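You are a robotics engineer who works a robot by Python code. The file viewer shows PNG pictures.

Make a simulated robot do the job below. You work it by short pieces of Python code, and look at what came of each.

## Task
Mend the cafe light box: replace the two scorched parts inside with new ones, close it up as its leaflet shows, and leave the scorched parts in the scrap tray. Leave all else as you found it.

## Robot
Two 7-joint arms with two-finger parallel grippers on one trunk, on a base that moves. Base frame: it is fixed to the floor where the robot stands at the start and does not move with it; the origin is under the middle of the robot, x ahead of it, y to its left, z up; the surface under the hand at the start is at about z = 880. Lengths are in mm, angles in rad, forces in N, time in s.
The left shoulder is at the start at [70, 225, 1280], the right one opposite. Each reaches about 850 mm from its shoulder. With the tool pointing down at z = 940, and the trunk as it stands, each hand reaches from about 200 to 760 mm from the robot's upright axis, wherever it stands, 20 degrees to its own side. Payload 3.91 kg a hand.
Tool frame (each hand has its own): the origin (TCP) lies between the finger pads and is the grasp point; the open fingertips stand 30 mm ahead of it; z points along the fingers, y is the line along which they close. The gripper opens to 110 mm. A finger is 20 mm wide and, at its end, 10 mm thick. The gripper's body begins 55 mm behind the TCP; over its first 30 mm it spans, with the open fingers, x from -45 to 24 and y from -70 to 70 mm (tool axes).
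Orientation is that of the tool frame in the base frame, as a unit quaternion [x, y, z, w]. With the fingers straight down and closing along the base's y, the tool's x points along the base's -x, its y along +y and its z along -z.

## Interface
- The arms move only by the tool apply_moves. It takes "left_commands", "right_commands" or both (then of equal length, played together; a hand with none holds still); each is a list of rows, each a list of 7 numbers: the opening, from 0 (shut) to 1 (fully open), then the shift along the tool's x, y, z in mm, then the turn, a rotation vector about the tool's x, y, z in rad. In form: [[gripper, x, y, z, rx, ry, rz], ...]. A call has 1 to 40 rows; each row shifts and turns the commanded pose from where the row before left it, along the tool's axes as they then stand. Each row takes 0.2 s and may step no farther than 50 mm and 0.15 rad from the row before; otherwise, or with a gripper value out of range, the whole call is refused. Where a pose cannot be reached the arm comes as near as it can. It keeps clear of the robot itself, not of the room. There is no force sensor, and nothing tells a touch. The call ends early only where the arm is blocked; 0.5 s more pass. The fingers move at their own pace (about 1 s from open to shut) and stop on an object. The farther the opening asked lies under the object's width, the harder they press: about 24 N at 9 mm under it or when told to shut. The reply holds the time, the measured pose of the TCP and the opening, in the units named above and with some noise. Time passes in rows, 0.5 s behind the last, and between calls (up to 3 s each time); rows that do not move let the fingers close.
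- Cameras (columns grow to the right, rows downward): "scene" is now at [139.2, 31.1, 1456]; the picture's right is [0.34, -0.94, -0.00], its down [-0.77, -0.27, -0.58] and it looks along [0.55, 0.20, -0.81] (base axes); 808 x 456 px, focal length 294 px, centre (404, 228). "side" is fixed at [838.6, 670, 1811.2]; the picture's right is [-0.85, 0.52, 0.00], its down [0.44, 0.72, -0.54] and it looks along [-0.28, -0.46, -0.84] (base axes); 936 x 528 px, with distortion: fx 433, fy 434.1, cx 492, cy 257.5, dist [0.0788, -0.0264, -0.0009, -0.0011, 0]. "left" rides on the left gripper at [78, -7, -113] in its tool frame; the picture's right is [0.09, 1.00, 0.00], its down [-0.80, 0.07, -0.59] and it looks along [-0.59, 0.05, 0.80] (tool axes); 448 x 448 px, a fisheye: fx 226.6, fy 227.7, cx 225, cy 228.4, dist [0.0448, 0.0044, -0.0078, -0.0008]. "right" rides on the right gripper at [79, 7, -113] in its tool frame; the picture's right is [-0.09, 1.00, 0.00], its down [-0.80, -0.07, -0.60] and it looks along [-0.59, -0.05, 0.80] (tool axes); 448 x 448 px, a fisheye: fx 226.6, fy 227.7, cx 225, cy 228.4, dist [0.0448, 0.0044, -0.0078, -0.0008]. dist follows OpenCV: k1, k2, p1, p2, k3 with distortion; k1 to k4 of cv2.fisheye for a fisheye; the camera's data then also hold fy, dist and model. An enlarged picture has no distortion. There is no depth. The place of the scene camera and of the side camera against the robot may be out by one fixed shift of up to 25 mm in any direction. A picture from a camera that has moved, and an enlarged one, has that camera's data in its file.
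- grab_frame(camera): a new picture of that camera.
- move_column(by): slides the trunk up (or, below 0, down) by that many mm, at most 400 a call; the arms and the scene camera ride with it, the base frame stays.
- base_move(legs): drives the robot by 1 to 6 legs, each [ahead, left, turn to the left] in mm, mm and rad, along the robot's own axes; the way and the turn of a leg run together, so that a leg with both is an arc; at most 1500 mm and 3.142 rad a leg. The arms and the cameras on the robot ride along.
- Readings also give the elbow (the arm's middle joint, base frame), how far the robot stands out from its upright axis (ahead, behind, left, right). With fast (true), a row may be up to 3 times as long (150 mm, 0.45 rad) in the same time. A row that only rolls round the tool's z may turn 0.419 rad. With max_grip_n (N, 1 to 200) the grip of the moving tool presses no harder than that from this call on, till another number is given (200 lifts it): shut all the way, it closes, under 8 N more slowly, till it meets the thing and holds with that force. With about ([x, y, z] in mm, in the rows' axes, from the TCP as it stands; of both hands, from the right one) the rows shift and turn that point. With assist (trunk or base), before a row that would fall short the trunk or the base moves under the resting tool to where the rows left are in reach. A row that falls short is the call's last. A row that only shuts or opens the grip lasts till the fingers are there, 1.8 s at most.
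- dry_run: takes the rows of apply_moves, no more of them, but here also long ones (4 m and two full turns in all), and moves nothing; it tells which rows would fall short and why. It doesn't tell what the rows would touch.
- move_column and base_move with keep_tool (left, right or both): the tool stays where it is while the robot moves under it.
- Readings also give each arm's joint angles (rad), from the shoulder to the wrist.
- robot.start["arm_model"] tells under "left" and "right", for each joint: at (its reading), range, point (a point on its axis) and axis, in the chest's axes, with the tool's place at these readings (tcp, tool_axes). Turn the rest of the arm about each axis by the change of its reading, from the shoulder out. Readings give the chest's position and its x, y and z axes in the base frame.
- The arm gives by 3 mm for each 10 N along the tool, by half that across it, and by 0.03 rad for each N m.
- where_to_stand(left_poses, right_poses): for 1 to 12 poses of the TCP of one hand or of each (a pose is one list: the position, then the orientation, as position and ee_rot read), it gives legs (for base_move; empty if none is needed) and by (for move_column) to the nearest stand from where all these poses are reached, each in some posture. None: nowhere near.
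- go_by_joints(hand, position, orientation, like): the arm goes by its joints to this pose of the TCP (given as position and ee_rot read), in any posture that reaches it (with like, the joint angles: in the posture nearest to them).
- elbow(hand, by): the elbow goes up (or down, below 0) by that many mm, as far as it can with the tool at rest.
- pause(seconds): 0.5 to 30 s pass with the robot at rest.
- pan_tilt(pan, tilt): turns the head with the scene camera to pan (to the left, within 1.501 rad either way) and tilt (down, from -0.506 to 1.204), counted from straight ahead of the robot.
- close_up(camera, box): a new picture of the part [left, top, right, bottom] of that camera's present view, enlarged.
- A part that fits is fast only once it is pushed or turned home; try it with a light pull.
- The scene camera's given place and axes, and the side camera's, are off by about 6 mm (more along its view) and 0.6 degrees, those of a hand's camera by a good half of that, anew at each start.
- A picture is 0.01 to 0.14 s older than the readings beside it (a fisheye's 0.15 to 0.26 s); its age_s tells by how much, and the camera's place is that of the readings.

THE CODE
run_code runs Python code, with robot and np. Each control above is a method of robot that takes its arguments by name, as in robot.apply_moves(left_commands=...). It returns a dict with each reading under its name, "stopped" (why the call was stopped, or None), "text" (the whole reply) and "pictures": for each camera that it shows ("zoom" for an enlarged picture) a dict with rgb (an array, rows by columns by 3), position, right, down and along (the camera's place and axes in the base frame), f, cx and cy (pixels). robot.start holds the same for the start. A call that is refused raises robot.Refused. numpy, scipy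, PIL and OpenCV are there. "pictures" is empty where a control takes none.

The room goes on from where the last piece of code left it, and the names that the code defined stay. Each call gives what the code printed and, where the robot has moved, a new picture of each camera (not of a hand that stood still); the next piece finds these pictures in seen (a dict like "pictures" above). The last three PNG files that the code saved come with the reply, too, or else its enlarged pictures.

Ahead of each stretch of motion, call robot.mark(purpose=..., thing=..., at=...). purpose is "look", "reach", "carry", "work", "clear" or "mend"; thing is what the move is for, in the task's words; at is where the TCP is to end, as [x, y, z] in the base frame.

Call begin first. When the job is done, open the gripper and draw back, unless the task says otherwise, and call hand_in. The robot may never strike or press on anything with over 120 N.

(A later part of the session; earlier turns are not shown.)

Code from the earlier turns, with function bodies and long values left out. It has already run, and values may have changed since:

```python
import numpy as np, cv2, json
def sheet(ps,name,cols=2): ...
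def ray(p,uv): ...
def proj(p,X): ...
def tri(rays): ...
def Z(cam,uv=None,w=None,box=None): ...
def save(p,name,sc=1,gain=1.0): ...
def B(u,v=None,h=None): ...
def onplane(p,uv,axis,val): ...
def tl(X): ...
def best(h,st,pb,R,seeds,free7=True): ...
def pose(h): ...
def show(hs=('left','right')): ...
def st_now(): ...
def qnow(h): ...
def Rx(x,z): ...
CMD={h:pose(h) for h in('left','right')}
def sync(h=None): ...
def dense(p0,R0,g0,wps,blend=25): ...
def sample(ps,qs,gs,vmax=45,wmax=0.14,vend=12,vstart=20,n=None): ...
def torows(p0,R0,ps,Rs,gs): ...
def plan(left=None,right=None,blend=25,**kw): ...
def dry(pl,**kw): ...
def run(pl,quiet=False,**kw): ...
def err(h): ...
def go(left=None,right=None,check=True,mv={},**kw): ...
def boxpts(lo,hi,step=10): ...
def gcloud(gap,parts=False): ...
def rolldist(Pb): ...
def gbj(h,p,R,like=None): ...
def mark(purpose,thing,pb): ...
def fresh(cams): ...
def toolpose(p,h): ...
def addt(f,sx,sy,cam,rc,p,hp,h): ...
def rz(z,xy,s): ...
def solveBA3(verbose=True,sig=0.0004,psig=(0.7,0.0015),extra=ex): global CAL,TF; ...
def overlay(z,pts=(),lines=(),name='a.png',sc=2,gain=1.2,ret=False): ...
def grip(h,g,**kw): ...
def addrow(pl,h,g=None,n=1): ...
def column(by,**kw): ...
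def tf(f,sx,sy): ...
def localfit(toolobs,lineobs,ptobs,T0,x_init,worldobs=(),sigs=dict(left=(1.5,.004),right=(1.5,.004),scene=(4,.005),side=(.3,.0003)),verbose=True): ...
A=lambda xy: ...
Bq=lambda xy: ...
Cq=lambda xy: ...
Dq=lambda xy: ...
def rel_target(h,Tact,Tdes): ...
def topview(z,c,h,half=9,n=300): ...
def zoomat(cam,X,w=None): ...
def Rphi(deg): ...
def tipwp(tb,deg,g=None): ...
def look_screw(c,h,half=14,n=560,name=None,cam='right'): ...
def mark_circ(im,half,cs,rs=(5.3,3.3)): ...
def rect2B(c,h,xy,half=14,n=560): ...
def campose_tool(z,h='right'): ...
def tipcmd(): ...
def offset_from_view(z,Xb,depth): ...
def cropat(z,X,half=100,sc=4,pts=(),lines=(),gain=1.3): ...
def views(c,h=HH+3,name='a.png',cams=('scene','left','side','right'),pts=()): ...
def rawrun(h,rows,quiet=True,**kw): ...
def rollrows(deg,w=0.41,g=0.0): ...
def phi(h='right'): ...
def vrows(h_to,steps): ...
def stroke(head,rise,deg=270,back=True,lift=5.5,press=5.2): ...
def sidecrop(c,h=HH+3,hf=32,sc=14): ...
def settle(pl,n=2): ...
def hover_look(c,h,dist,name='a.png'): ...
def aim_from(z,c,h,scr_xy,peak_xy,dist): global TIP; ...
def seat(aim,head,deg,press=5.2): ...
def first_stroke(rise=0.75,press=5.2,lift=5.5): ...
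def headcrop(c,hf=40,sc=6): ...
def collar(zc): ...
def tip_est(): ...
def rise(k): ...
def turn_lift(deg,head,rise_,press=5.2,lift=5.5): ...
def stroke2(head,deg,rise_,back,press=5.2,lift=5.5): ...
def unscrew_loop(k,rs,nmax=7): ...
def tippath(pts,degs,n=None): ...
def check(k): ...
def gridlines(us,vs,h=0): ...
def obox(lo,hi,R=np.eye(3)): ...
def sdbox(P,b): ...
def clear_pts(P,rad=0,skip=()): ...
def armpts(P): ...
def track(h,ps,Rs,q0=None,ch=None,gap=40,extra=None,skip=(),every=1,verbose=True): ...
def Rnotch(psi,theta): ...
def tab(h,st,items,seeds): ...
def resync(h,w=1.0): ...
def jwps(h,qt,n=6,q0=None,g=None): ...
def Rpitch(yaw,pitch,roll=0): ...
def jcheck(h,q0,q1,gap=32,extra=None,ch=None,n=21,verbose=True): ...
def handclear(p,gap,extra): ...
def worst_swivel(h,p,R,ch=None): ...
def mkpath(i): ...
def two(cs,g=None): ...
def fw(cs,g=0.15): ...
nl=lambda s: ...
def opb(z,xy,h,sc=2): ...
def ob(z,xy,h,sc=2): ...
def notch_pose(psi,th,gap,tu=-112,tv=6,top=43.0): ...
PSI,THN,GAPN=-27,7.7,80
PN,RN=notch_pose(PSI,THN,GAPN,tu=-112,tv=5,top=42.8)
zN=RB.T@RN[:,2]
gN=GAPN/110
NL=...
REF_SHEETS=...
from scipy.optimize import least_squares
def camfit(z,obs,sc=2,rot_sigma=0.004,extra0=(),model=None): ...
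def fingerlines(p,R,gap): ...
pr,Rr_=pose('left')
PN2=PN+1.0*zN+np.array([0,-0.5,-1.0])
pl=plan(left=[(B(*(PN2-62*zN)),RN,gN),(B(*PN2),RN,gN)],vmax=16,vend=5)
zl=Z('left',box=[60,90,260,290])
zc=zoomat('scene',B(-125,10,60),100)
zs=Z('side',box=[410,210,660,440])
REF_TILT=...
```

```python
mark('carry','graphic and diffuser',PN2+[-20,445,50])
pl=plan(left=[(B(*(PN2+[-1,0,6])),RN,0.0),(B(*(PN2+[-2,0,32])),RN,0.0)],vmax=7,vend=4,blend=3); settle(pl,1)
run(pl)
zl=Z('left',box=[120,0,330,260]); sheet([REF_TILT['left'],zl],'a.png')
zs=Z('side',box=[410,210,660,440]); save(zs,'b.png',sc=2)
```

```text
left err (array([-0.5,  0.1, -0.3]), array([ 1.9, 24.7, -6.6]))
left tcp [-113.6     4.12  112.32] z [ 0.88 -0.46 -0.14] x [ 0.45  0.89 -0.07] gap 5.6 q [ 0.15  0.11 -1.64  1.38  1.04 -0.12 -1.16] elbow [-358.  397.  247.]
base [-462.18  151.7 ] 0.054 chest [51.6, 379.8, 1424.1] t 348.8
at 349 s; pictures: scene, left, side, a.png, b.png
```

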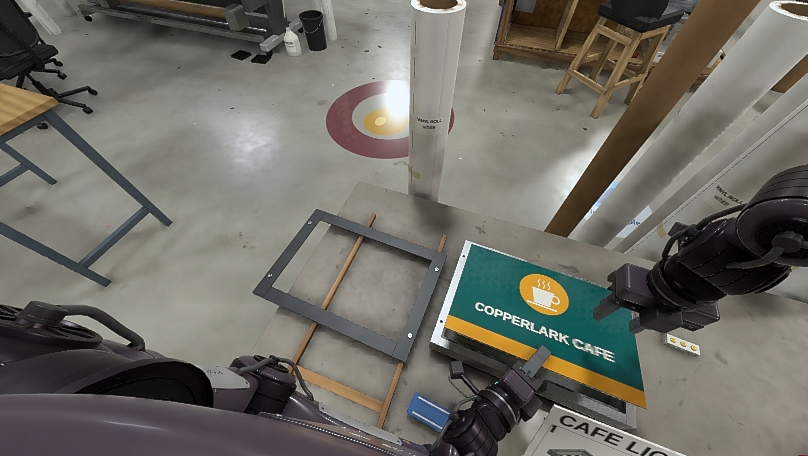

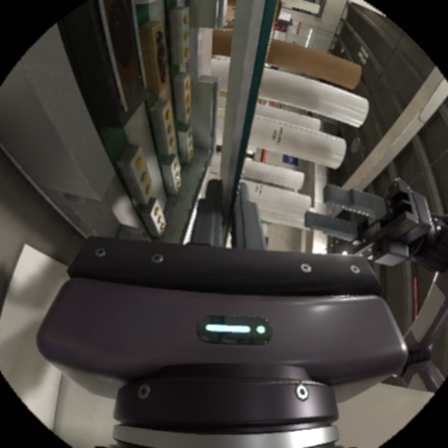

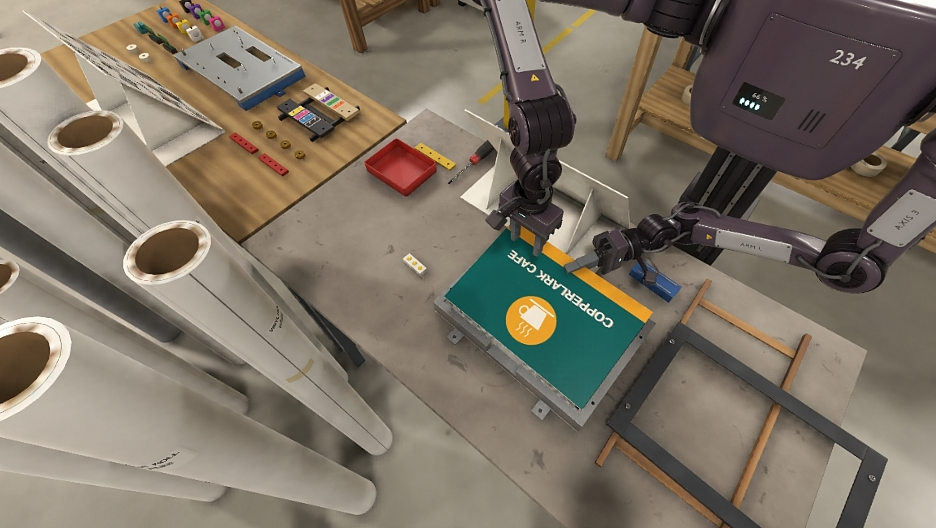

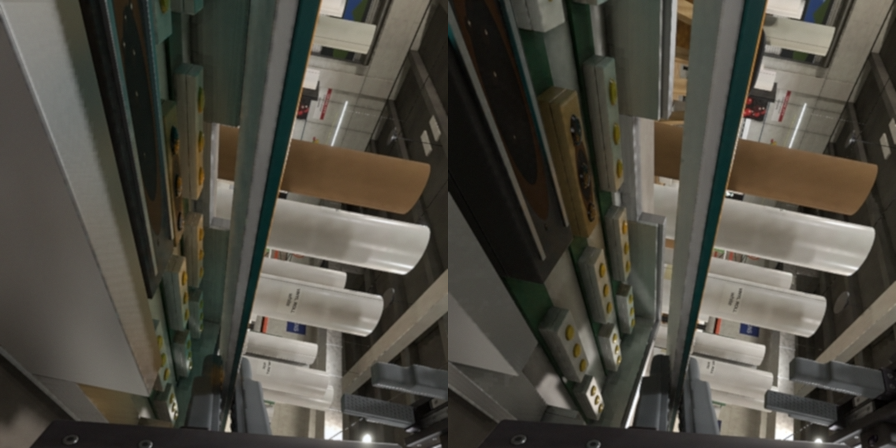

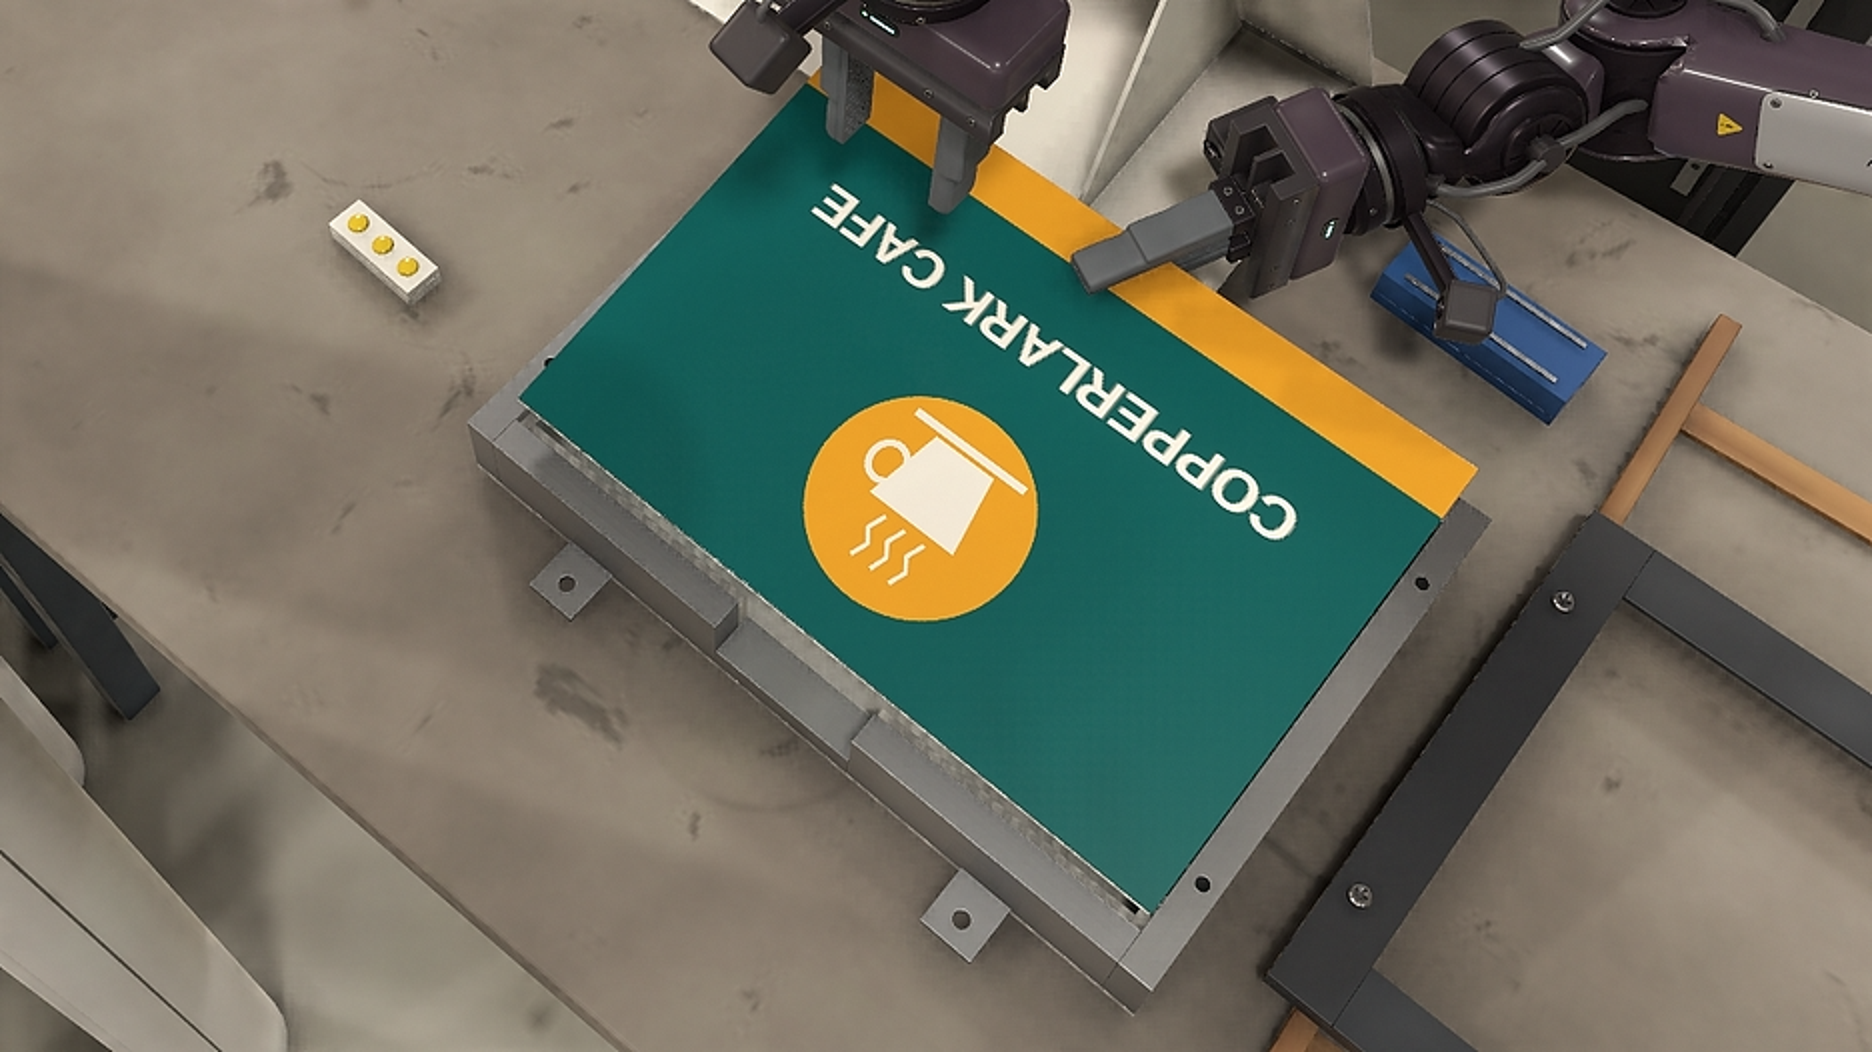

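```python
SHEET_LIFT=(CMD['left'][0].copy(),CMD['left'][1].copy()); SHEET_LIFT_READ=pose('left'); REF_LIFT=dict(side=zs,left=zl)
RH=Rnotch(np.radians(PSI),np.radians(0.5)); PH=np.array([-125.,460,135])
pl=plan(left=[(B(-115,40,128),Rnotch(np.radians(PSI),np.radians(6)),0.0),(B(-120,250,135),RH,0.0),(B(*PH),RH,0.0)],blend=30,vmax=28,vend=6)
print(np.round([np.linalg.norm(r[1:4]) for r in pl['left']['rows']],1))
if dry(pl): run(pl)
zs=Z('side',box=[420,215,670,440]); save(zs,'a.png',sc=2)
zc=Z('scene',box=[420,230,650,440]); save(zc,'b.png',sc=2)
zr=Z('right',box=[20,0,330,240]); save(zr,'c.png',sc=2)
```

```text
[24.9 27.2 27.2 27.2 27.2 27.2 27.2 27.2 27.2 27.2 27.2 27.2 27.2 27.2 27.2 25.3 17.7  9.8]
dry 18 rows: every row is in reach
left err (array([0.3, 0.5, 0.8]), array([ 1.7, 27.3, -4. ]))
left tcp [-124.67  460.5   135.82] z [ 0.89 -0.46 -0.03] x [ 0.46  0.89 -0.01] gap 5.6 q [ 0.2   1.21 -1.68  1.65  1.24  0.39 -0.46] elbow [-397.  653.  424.]
base [-462.18  151.7 ] 0.054 chest [51.2, 382.6, 1423.1] t 352.7
at 353 s; pictures: scene, left, side, a.png, b.png, c.png
```

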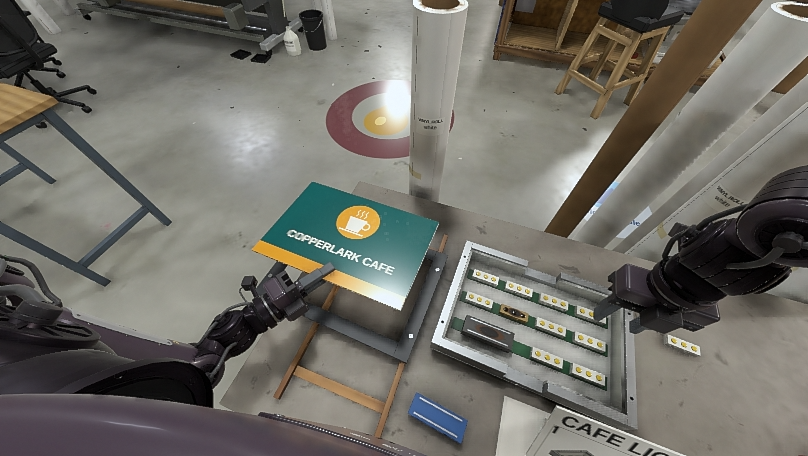

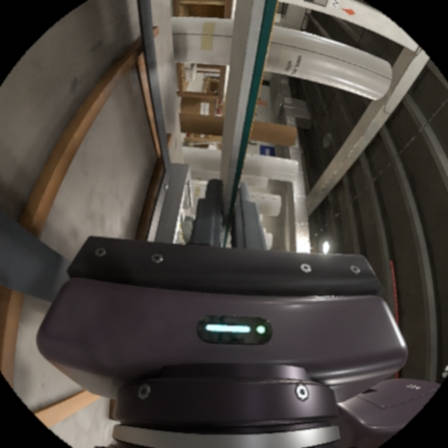

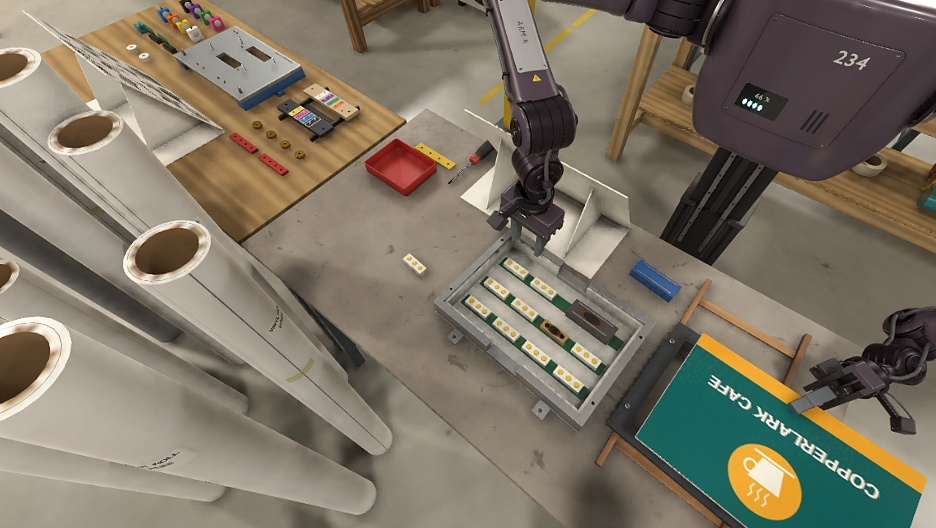

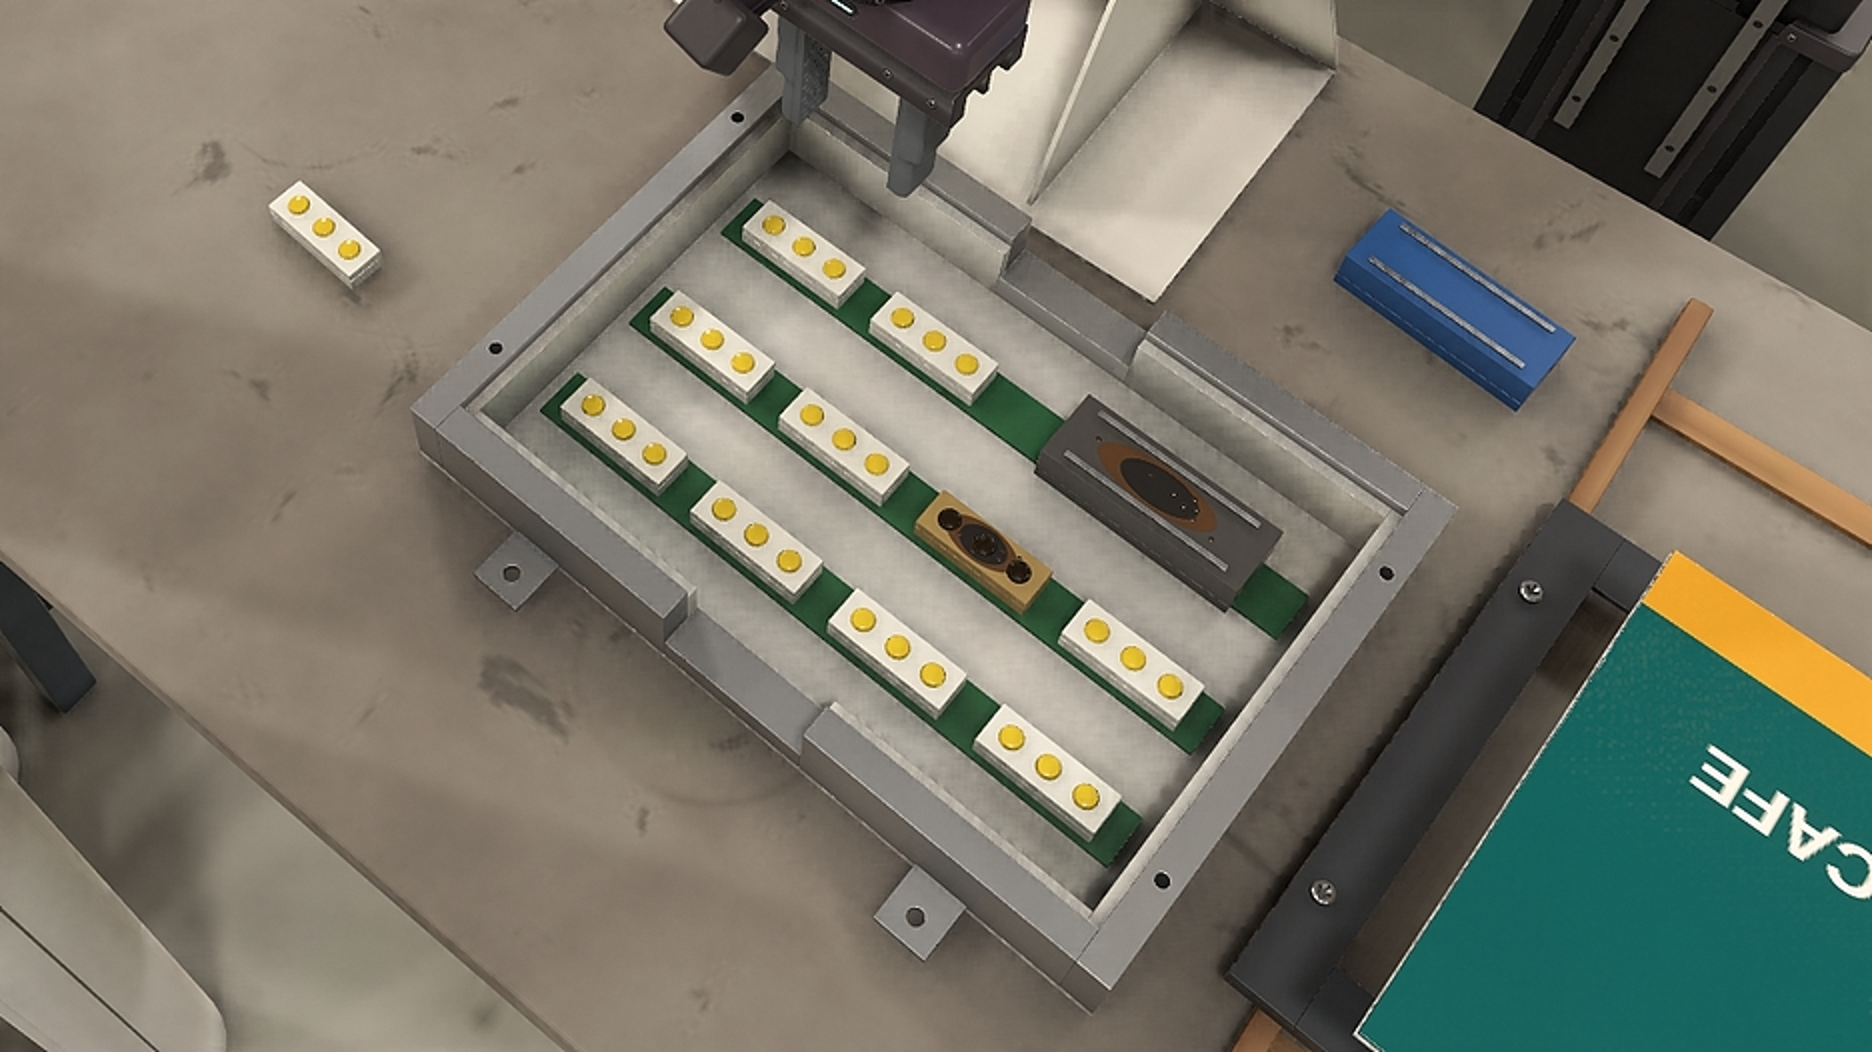

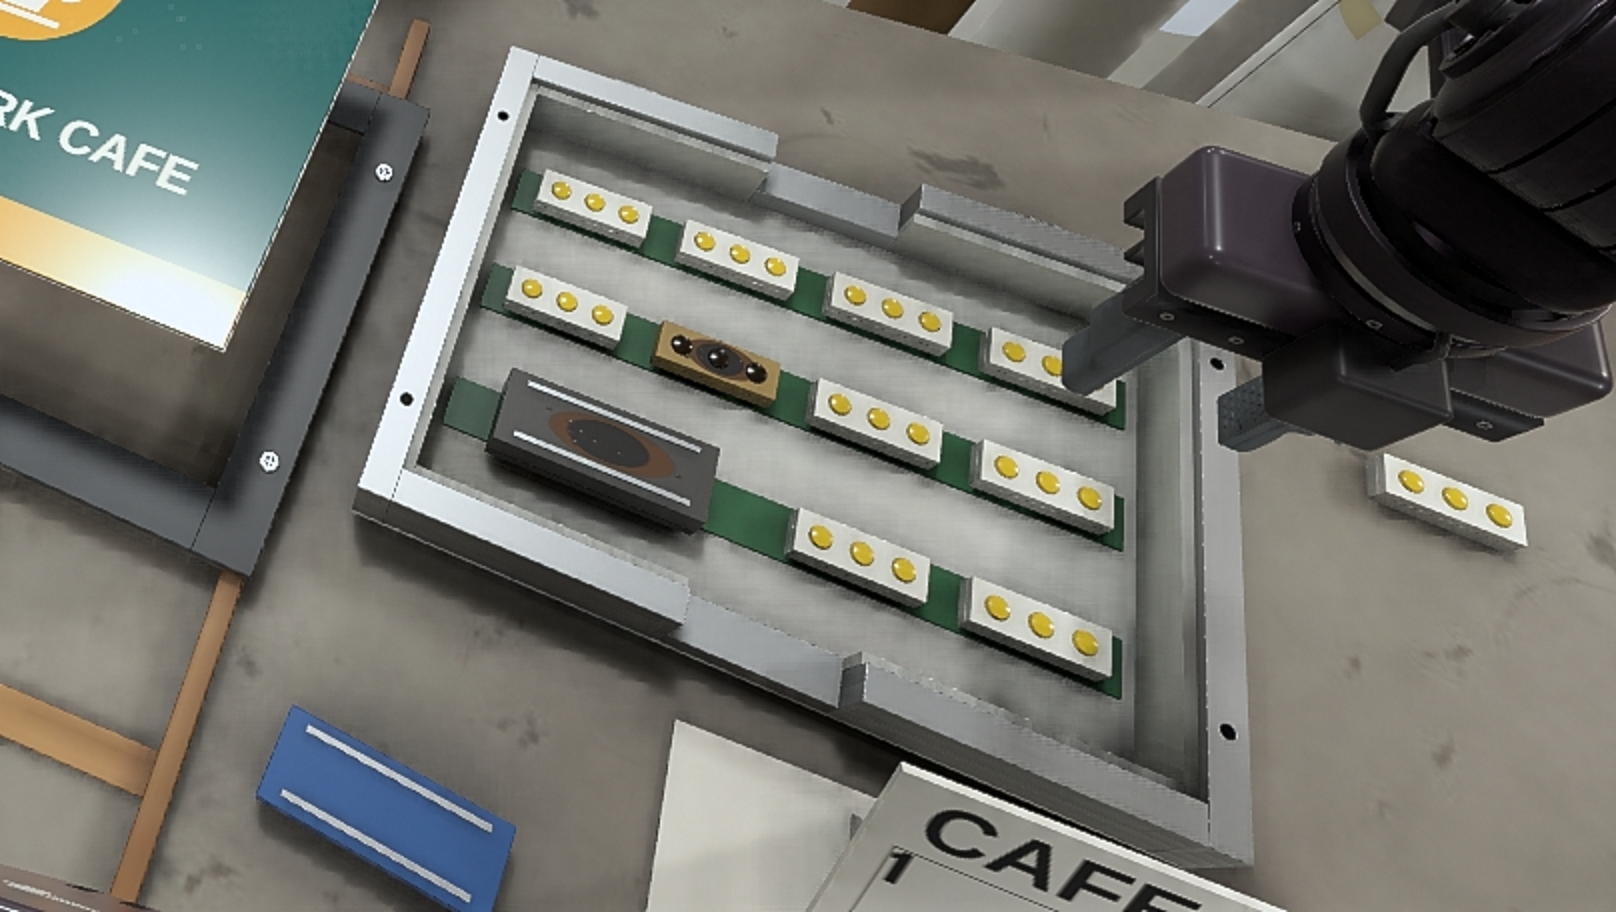

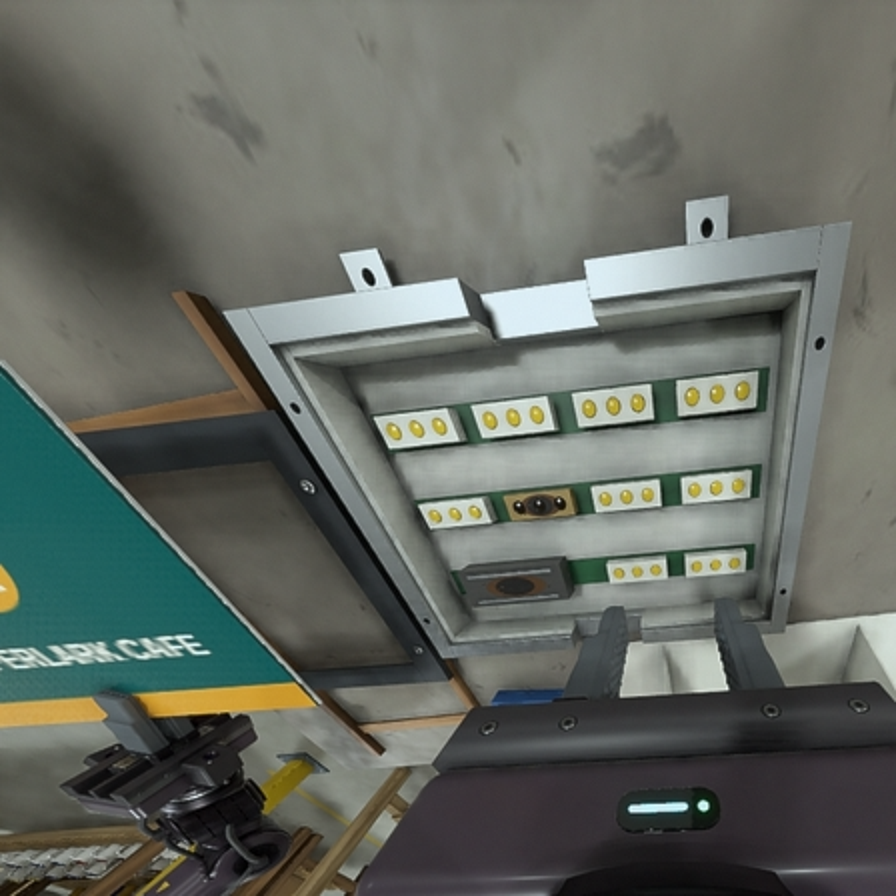

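```python
SHEET_HOLD_REF=Z('left',box=[120,0,330,260])
def T2(a,b,za=zs,zb=zc):
    r=tri([ray(za,np.array(a)/2),ray(zb,np.array(b)/2)]); return r
c=tri.__code__; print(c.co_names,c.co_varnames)
for nm,a,b in [('drv NR',(1089,396),(707,521)),('drv NL',(1281,533),(492,437)),('drv FL',(1232,594),(513,369)),('drv FR',(1040,455),(719,449)),
  ('led NR',(943,491),(772,397)),('led NL',(1052,571),(655,354)),('led FL',(1024,604),(664,321)),('led FR',(915,524),(779,363)),
  ('new led NR',(300,181),(1526,547)),('new led NL',(381,252),(1384,489)),('new led FL',(350,275),(1384,453)),('new led FR',(269,205),(1522,508)),
  ('new drv NL',(1575,339),(257,795)),('new drv FL',(1528,390),(293,706)),('new drv FR',(1339,262),(516,828)),
  ('hole NL',(1386,573),(406,399)),('hole FL',(1162,880),(503,116)),('hole NR',(737,117),(1228,732)),('hole FR',(496,348),(1217,363))]:
    print(nm,T2(a,b))
ZZ={}
for nm,X in [('drv',(-68,90,36)),('led',(0,42,25))]:
    for cam in ('side','scene'): ZZ[nm,cam]=zoomat(cam,B(*X),78 if nm=='drv' else 60)
sheet([ZZ['drv','side'],ZZ['led','side']],'a.png'); sheet([ZZ['drv','scene'],ZZ['led','scene']],'b.png')
```

```text
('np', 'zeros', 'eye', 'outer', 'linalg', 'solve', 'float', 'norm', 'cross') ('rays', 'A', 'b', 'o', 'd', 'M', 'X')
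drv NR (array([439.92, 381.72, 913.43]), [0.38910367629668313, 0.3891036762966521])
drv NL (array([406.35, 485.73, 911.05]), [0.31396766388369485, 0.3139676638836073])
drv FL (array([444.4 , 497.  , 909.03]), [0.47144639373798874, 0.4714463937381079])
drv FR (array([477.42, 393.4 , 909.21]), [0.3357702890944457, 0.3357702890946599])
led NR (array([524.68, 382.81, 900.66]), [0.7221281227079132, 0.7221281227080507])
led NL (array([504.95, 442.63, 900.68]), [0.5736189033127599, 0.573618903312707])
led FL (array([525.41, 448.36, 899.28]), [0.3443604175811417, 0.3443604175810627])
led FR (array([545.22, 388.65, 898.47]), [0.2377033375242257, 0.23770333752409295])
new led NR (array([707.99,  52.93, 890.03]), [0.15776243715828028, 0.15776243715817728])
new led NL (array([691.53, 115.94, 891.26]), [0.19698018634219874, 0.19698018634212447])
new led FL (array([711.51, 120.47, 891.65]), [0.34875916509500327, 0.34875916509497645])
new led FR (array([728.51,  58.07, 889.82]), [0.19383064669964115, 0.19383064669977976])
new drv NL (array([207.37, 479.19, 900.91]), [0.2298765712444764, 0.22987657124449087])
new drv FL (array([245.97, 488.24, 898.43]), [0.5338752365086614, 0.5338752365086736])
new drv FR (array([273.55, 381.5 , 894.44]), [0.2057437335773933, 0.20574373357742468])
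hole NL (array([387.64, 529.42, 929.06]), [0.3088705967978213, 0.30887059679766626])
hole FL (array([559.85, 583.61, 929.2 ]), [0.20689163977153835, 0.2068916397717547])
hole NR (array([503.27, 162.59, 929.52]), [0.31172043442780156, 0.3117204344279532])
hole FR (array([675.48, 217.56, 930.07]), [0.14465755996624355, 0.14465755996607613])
at 353 s; pictures: a.png, b.png
```

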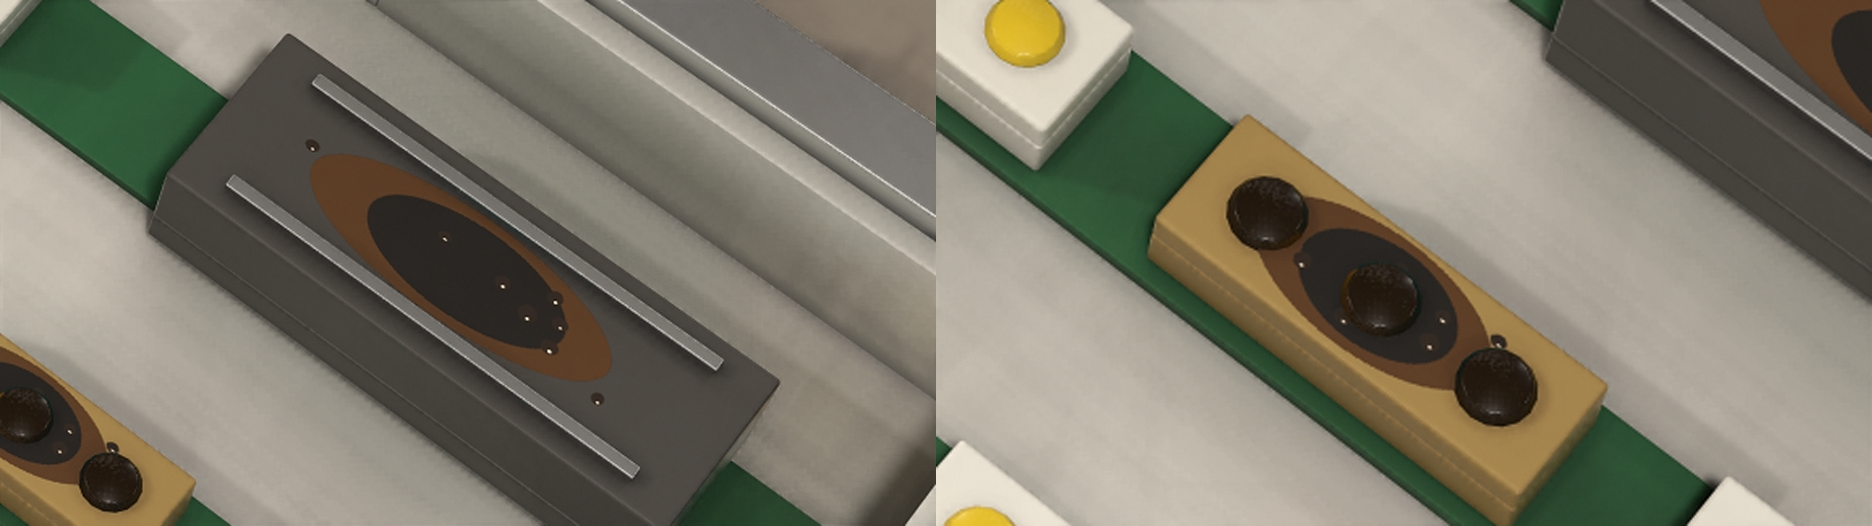

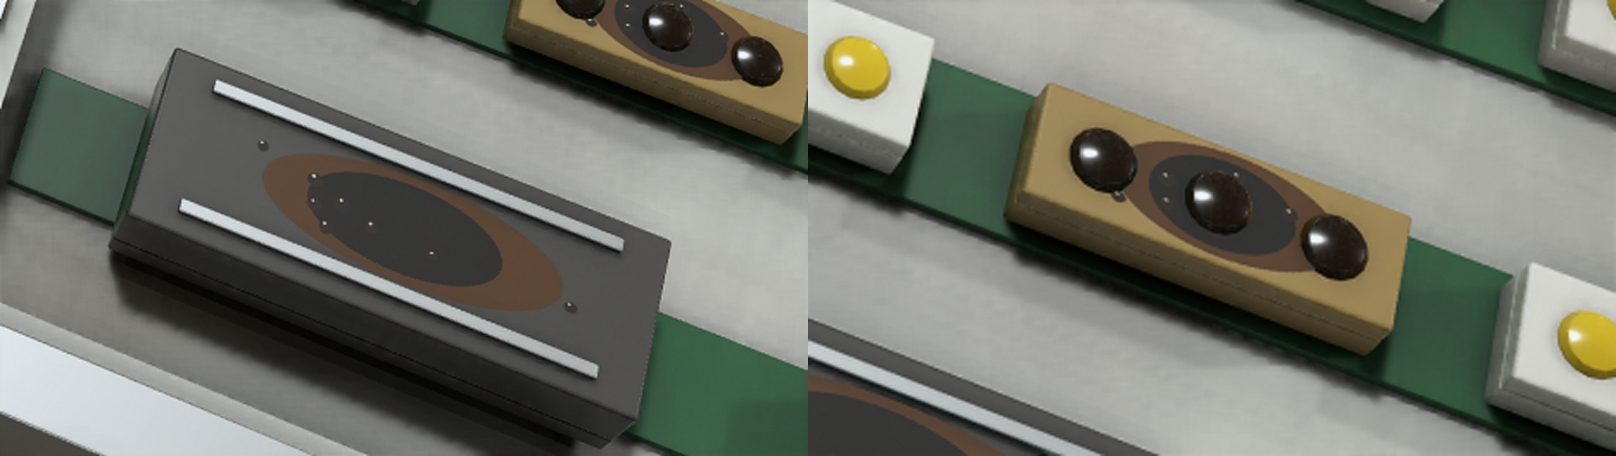

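```python
def boxcorn(c,yaw,W,L,H,nm):
    # nm like 'NR','NLb' (b = bottom); c = top centre
    su={'N':-1,'F':1}[nm[0]]; sv={'R':-1,'L':1}[nm[1]]; dz=-H if nm.endswith('b') else 0
    ca,sa=np.cos(yaw),np.sin(yaw); x,y=su*W/2,sv*L/2
    return np.array([c[0]+ca*x-sa*y,c[1]+sa*x+ca*y,c[2]+dz])
def boxlines(c,yaw,W,L,H):
    k=lambda n:B(*boxcorn(c,yaw,W,L,H,n))
    return [[k(n) for n in ('NR','NL','FL','FR','NR')],[k(n+'b') for n in ('NR','NL','FL','FR','NR')]]+[[k(n),k(n+'b')] for n in ('NR','NL','FL','FR')]
def boxfit(obs,x0,fixed={}):
    # obs: (z,name,xy,sc)
    idx=[i for i in range(7) if i not in fixed]
    def full(y):
        x=np.array(x0,float); x[idx]=y
        for k,v in fixed.items(): x[k]=v
        return x
    def f(y):
        x=full(y); return np.concatenate([(proj(z,B(*boxcorn(x[:3],x[3],x[4],x[5],x[6],n)))[0]-np.array(xy)/sc) for z,n,xy,sc in obs])
    s=least_squares(f,np.array(x0,float)[idx]); return full(s.x),np.sqrt(np.mean(s.fun**2))
holes=[((-90.3,192,52.5),(406,399)),((90.3,192,52.5),(503,116)),((-90.3,-192,52.5),(1228,732)),((90.3,-192,52.5),(1217,363))]
x,zc2,res=camfit(zc,holes); print('scene corr',x,res)
holes_s=[((-90.3,192,52.5),(1386,573)),((90.3,192,52.5),(1162,880)),((-90.3,-192,52.5),(737,117)),((90.3,-192,52.5),(496,348))]
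print('side holes',[onplane(zs,np.array(b)/2,2,52.5) for a,b in holes_s])
print('scene holes',[onplane(zc,np.array(b)/2,2,52.5) for a,b in holes])
a,b=ZZ['drv','side'],ZZ['drv','scene']
od=[(a,'NR',(289,33),1),(a,'NL',(780,382),1),(a,'FR',(168,176),1),(a,'FRb',(148,232),1),(b,'FL',(176,48),1),(b,'FR',(671,241),1),(b,'NR',(636,418),1),(b,'NL',(129,214),1),(b,'NRb',(602,447),1),(b,'NLb',(110,247),1)]
print('drv',boxfit(od,[-68,90,34,0,40,110,24]))
a,b=ZZ['led','side'],ZZ['led','scene']
ol=[(a,n,(x-936,y),1) for n,x,y in [('NR',1247,114),('NL',1609,384),('FL',1519,494),('FR',1155,217),('FRb',1148,258),('FLb',1508,526)]]+[(b,n,(x-808,y),1) for n,x,y in [('FL',1049,82),('FR',1412,217),('NR',1393,331),('NL',1021,190),('NRb',1367,354),('NLb',1005,218)]]
print('led',boxfit(ol,[0,42,24,0,21,62,13]))
for nm,X in [('ndrv',(-260,143,24)),('nled',(84,-326,14))]:
    for cam in ('side','scene'): ZZ[nm,cam]=zoomat(cam,B(*X),100 if nm=='ndrv' else 60)
sheet([ZZ['ndrv','side'],ZZ['nled','side']],'a.png'); sheet([ZZ['ndrv','scene'],ZZ['nled','scene']],'b.png')
st=st_now(); q=qnow('right')
for nm,pb in [('odrv',(-68,90,46)),('odrv up',(-68,90,130)),('mid',(0,-250,200)),('tray',(-115,-588,45)),('ndrv',(-260,143,35)),('ndrv up',(-260,143,130)),('oled',(0,42,43)),('nled',(84,-326,33))]:
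    for ph in (90,-90,0):
        q0=q.copy(); o=best('right',st,np.array(pb,float),Rphi(ph),[q0+np.r_[np.zeros(6),-np.radians(ph)],q0+np.r_[np.zeros(6),np.radians(ph)]],False)
        print(nm,ph,None if not o else (round(o[0],2),o[1]))
```

```text
scene corr [ 0.41 -0.42  0.36  0.   -0.   -0.  ] [ 0.21  0.08 -0.18 -0.44  0.03 -0.16 -0.02  0.45]
side holes [array([-89.73, 192.04,  52.5 ]), array([ 90.4 , 192.12,  52.5 ]), array([ -89.96, -192.06,   52.5 ]), array([  90.43, -191.4 ,   52.5 ])]
scene holes [array([-91.29, 192.65,  52.5 ]), array([ 88.86, 192.53,  52.5 ]), array([ -90.98, -191.18,   52.5 ]), array([  89.76, -190.97,   52.5 ])]
drv (array([-66.54,  90.42,  34.29,   0.  ,  39.5 , 109.69,  24.83]), np.float64(0.739082120748207))
led (array([ 5.61, 42.25, 22.28,  0.  , 21.58, 63.87, 13.01]), np.float64(1.2360620161599678))
odrv 90 (0.46, array([ 1.3 ,  0.39, -2.04,  1.61, -1.01, -0.27, -1.89]))
odrv -90 (0.46, array([ 1.3 ,  0.39, -2.04,  1.61, -1.01, -0.27,  1.25]))
odrv 0 (0.46, array([ 1.3 ,  0.39, -2.04,  1.61, -1.01, -0.27, -0.32]))
odrv up 90 (0.42, array([ 1.58,  0.4 , -2.12,  1.83, -1.04, -0.12, -1.7 ]))
odrv up -90 (0.42, array([ 1.58,  0.4 , -2.12,  1.83, -1.04, -0.12,  1.45]))
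odrv up 0 (0.42, array([ 1.58,  0.4 , -2.12,  1.83, -1.04, -0.12, -0.12]))
mid 90 (0.26, array([ 1.85,  1.23, -2.2 ,  1.66, -1.2 ,  0.06, -2.68]))
mid -90 (0.25, array([ 1.83,  1.24, -2.17,  1.65, -1.21,  0.05,  0.45]))
mid 0 (0.25, array([ 1.83,  1.24, -2.17,  1.65, -1.21,  0.05, -1.12]))
tray 90 (0.15, array([ 0.81,  1.02, -2.41,  0.22, -0.08,  0.98, -2.75]))
tray -90 (0.17, array([ 0.81,  1.01, -2.37,  0.21, -0.16,  0.98,  0.31]))
tray 0 (0.17, array([ 0.81,  1.01, -2.37,  0.2 , -0.15,  0.98, -1.25]))
ndrv 90 (0.5, array([-0.22,  0.36, -1.11,  1.94,  0.63, -1.51,  2.13]))
ndrv -90 (0.38, array([ 1.12,  0.17, -2.13,  1.89, -1.09, -0.61,  1.75]))
ndrv 0 (0.38, array([ 1.12,  0.17, -2.13,  1.89, -1.09, -0.61,  0.18]))
ndrv up 90 (0.34, array([ 1.52,  0.03, -2.16,  2.17, -1.09, -0.36, -1.02]))
ndrv up -90 (0.34, array([ 1.52,  0.03, -2.16,  2.17, -1.1 , -0.36,  2.12]))
ndrv up 0 (0.34, array([ 1.52,  0.03, -2.16,  2.17, -1.09, -0.36,  0.55]))
oled 90 (0.48, array([ 1.31,  0.46, -2.01,  1.43, -0.99, -0.15, -2.11]))
oled -90 (0.48, array([ 1.31,  0.46, -2.01,  1.43, -0.99, -0.16,  1.03]))
oled 0 (0.48, array([ 1.31,  0.46, -2.01,  1.43, -0.99, -0.16, -0.54]))
nled 90 (0.52, array([ 0.61,  0.55,  0.15,  0.55, -0.91, -1.13,  2.02]))
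nled -90 (0.52, array([ 1.18,  0.71, -2.02,  0.56, -0.91,  0.39,  0.11]))
nled 0 (0.52, array([ 1.18,  0.71, -2.02,  0.55, -0.91,  0.39, -1.46]))
at 353 s; pictures: a.png, b.png
```

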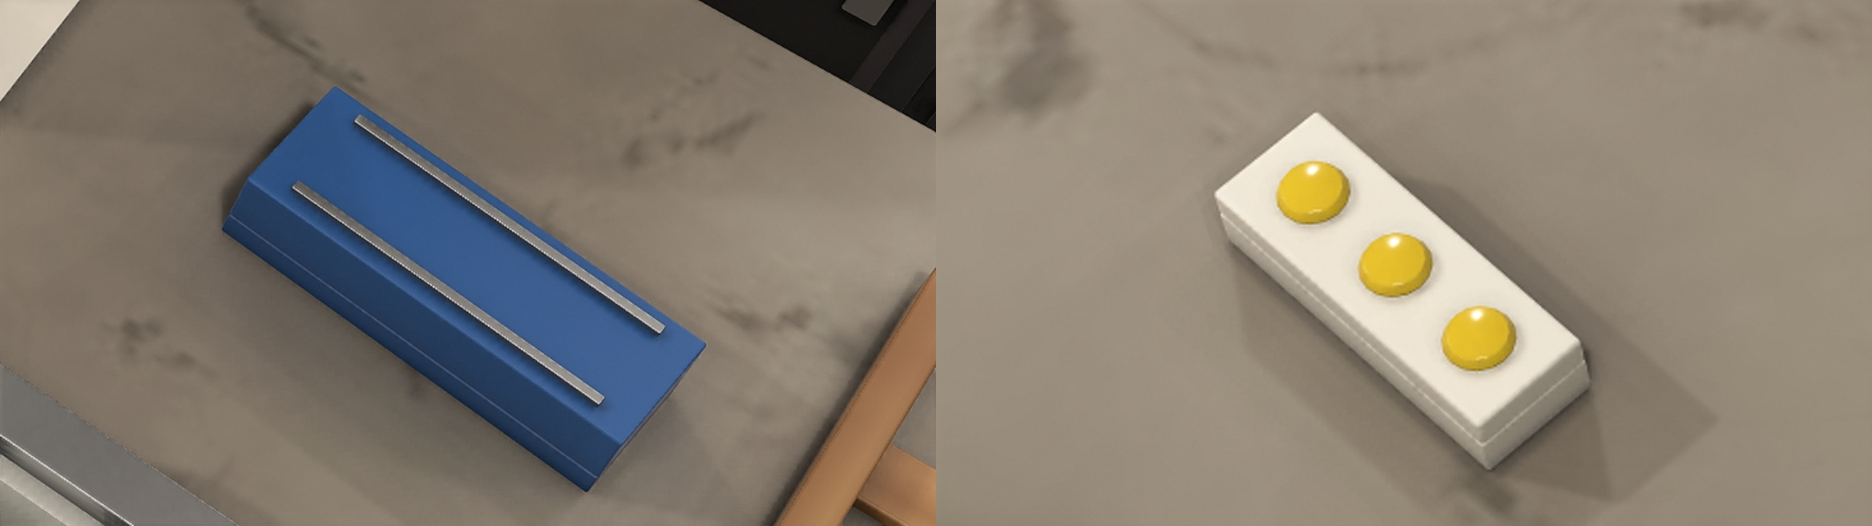

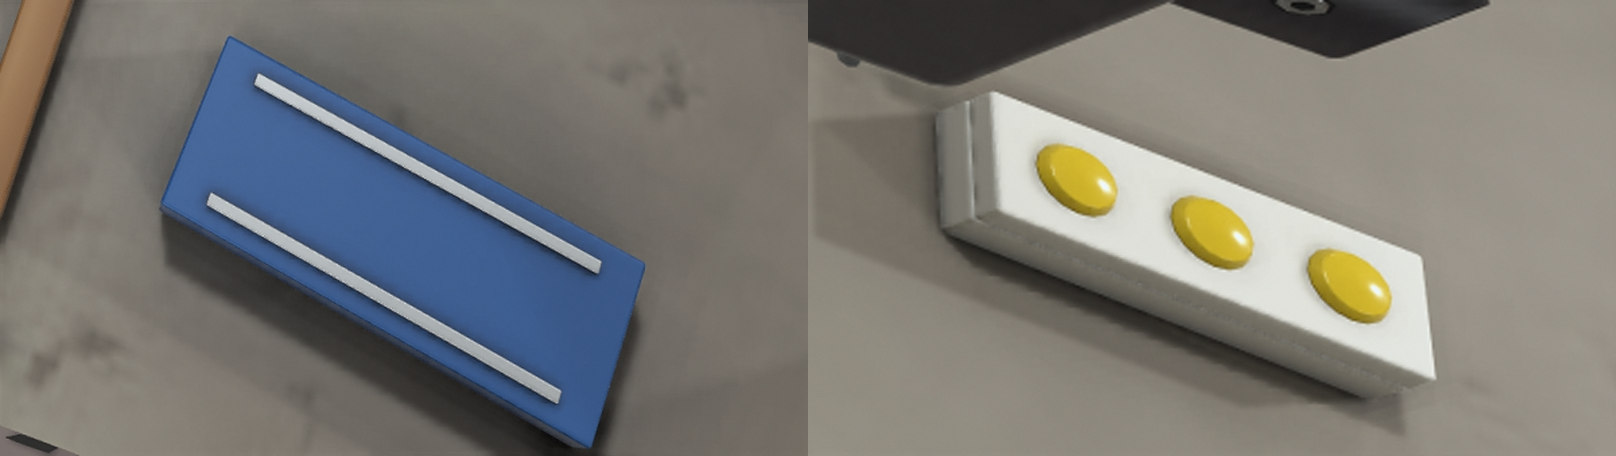

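```python
DRV=np.array([-66.5,90.4,34.3]); LED=np.array([5.6,42.3,22.3])
a,b=ZZ['ndrv','side'],ZZ['ndrv','scene']
od=[(a,n,(x,y),1) for n,x,y in [('NR',334,86),('NL',707,345),('FL',620,445),('FR',246,180),('FRb',222,230),('FLb',587,492)]]+[(b,n,(x,y),1) for n,x,y in [('FL',230,37),('FR',645,264),('NR',592,446),('NL',161,205)]]
x,e=boxfit(od,[-260,143,24,0,40,110,25]); print('ndrv',x,np.degrees(x[3]),e)
x,e=boxfit(od[:6],[-260,143,25,0,40,110,25],fixed={2:25.5,4:40,5:110,6:25}); print('ndrv side only',x,np.degrees(x[3]),e); NDRV=x
a,b=ZZ['nled','side'],ZZ['nled','scene']
ol=[(a,n,(x-936,y),1) for n,x,y in [('NR',1317,111),('NL',1582,342),('FL',1482,428),('FR',1213,194),('FRb',1228,240),('FLb',1490,470),('NLb',1590,385)]]+[(b,n,(x-808,y),1) for n,x,y in [('FL',993,91),('FR',1423,258),('NR',1437,378),('NL',999,211),('NRb',1368,399),('NLb',941,229),('FLb',936,113)]]
x,e=boxfit(ol,[84,-326,14,0,22,64,13]); print('nled',x,np.degrees(x[3]),e); NLED=x
zt=zoomat('side',B(-115,-588,20),110); zt2=Z('right',box=[380,120,448,240])
save(zt,'a.png',sc=2); save(zt2,'b.png',sc=2)
```

```text
ndrv [-261.02  142.59   23.9    -0.05   39.61  109.84   24.89] -3.10426805148175 0.8698547970895553
ndrv side only [-259.99  142.63   25.5    -0.06   40.    110.     25.  ] -3.2791069366706322 0.6974196462542366
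nled [  83.96 -326.92   12.46   -0.04   21.48   63.86   13.53] -2.171955607177416 1.395067468168086
at 353 s; pictures: a.png, b.png
```

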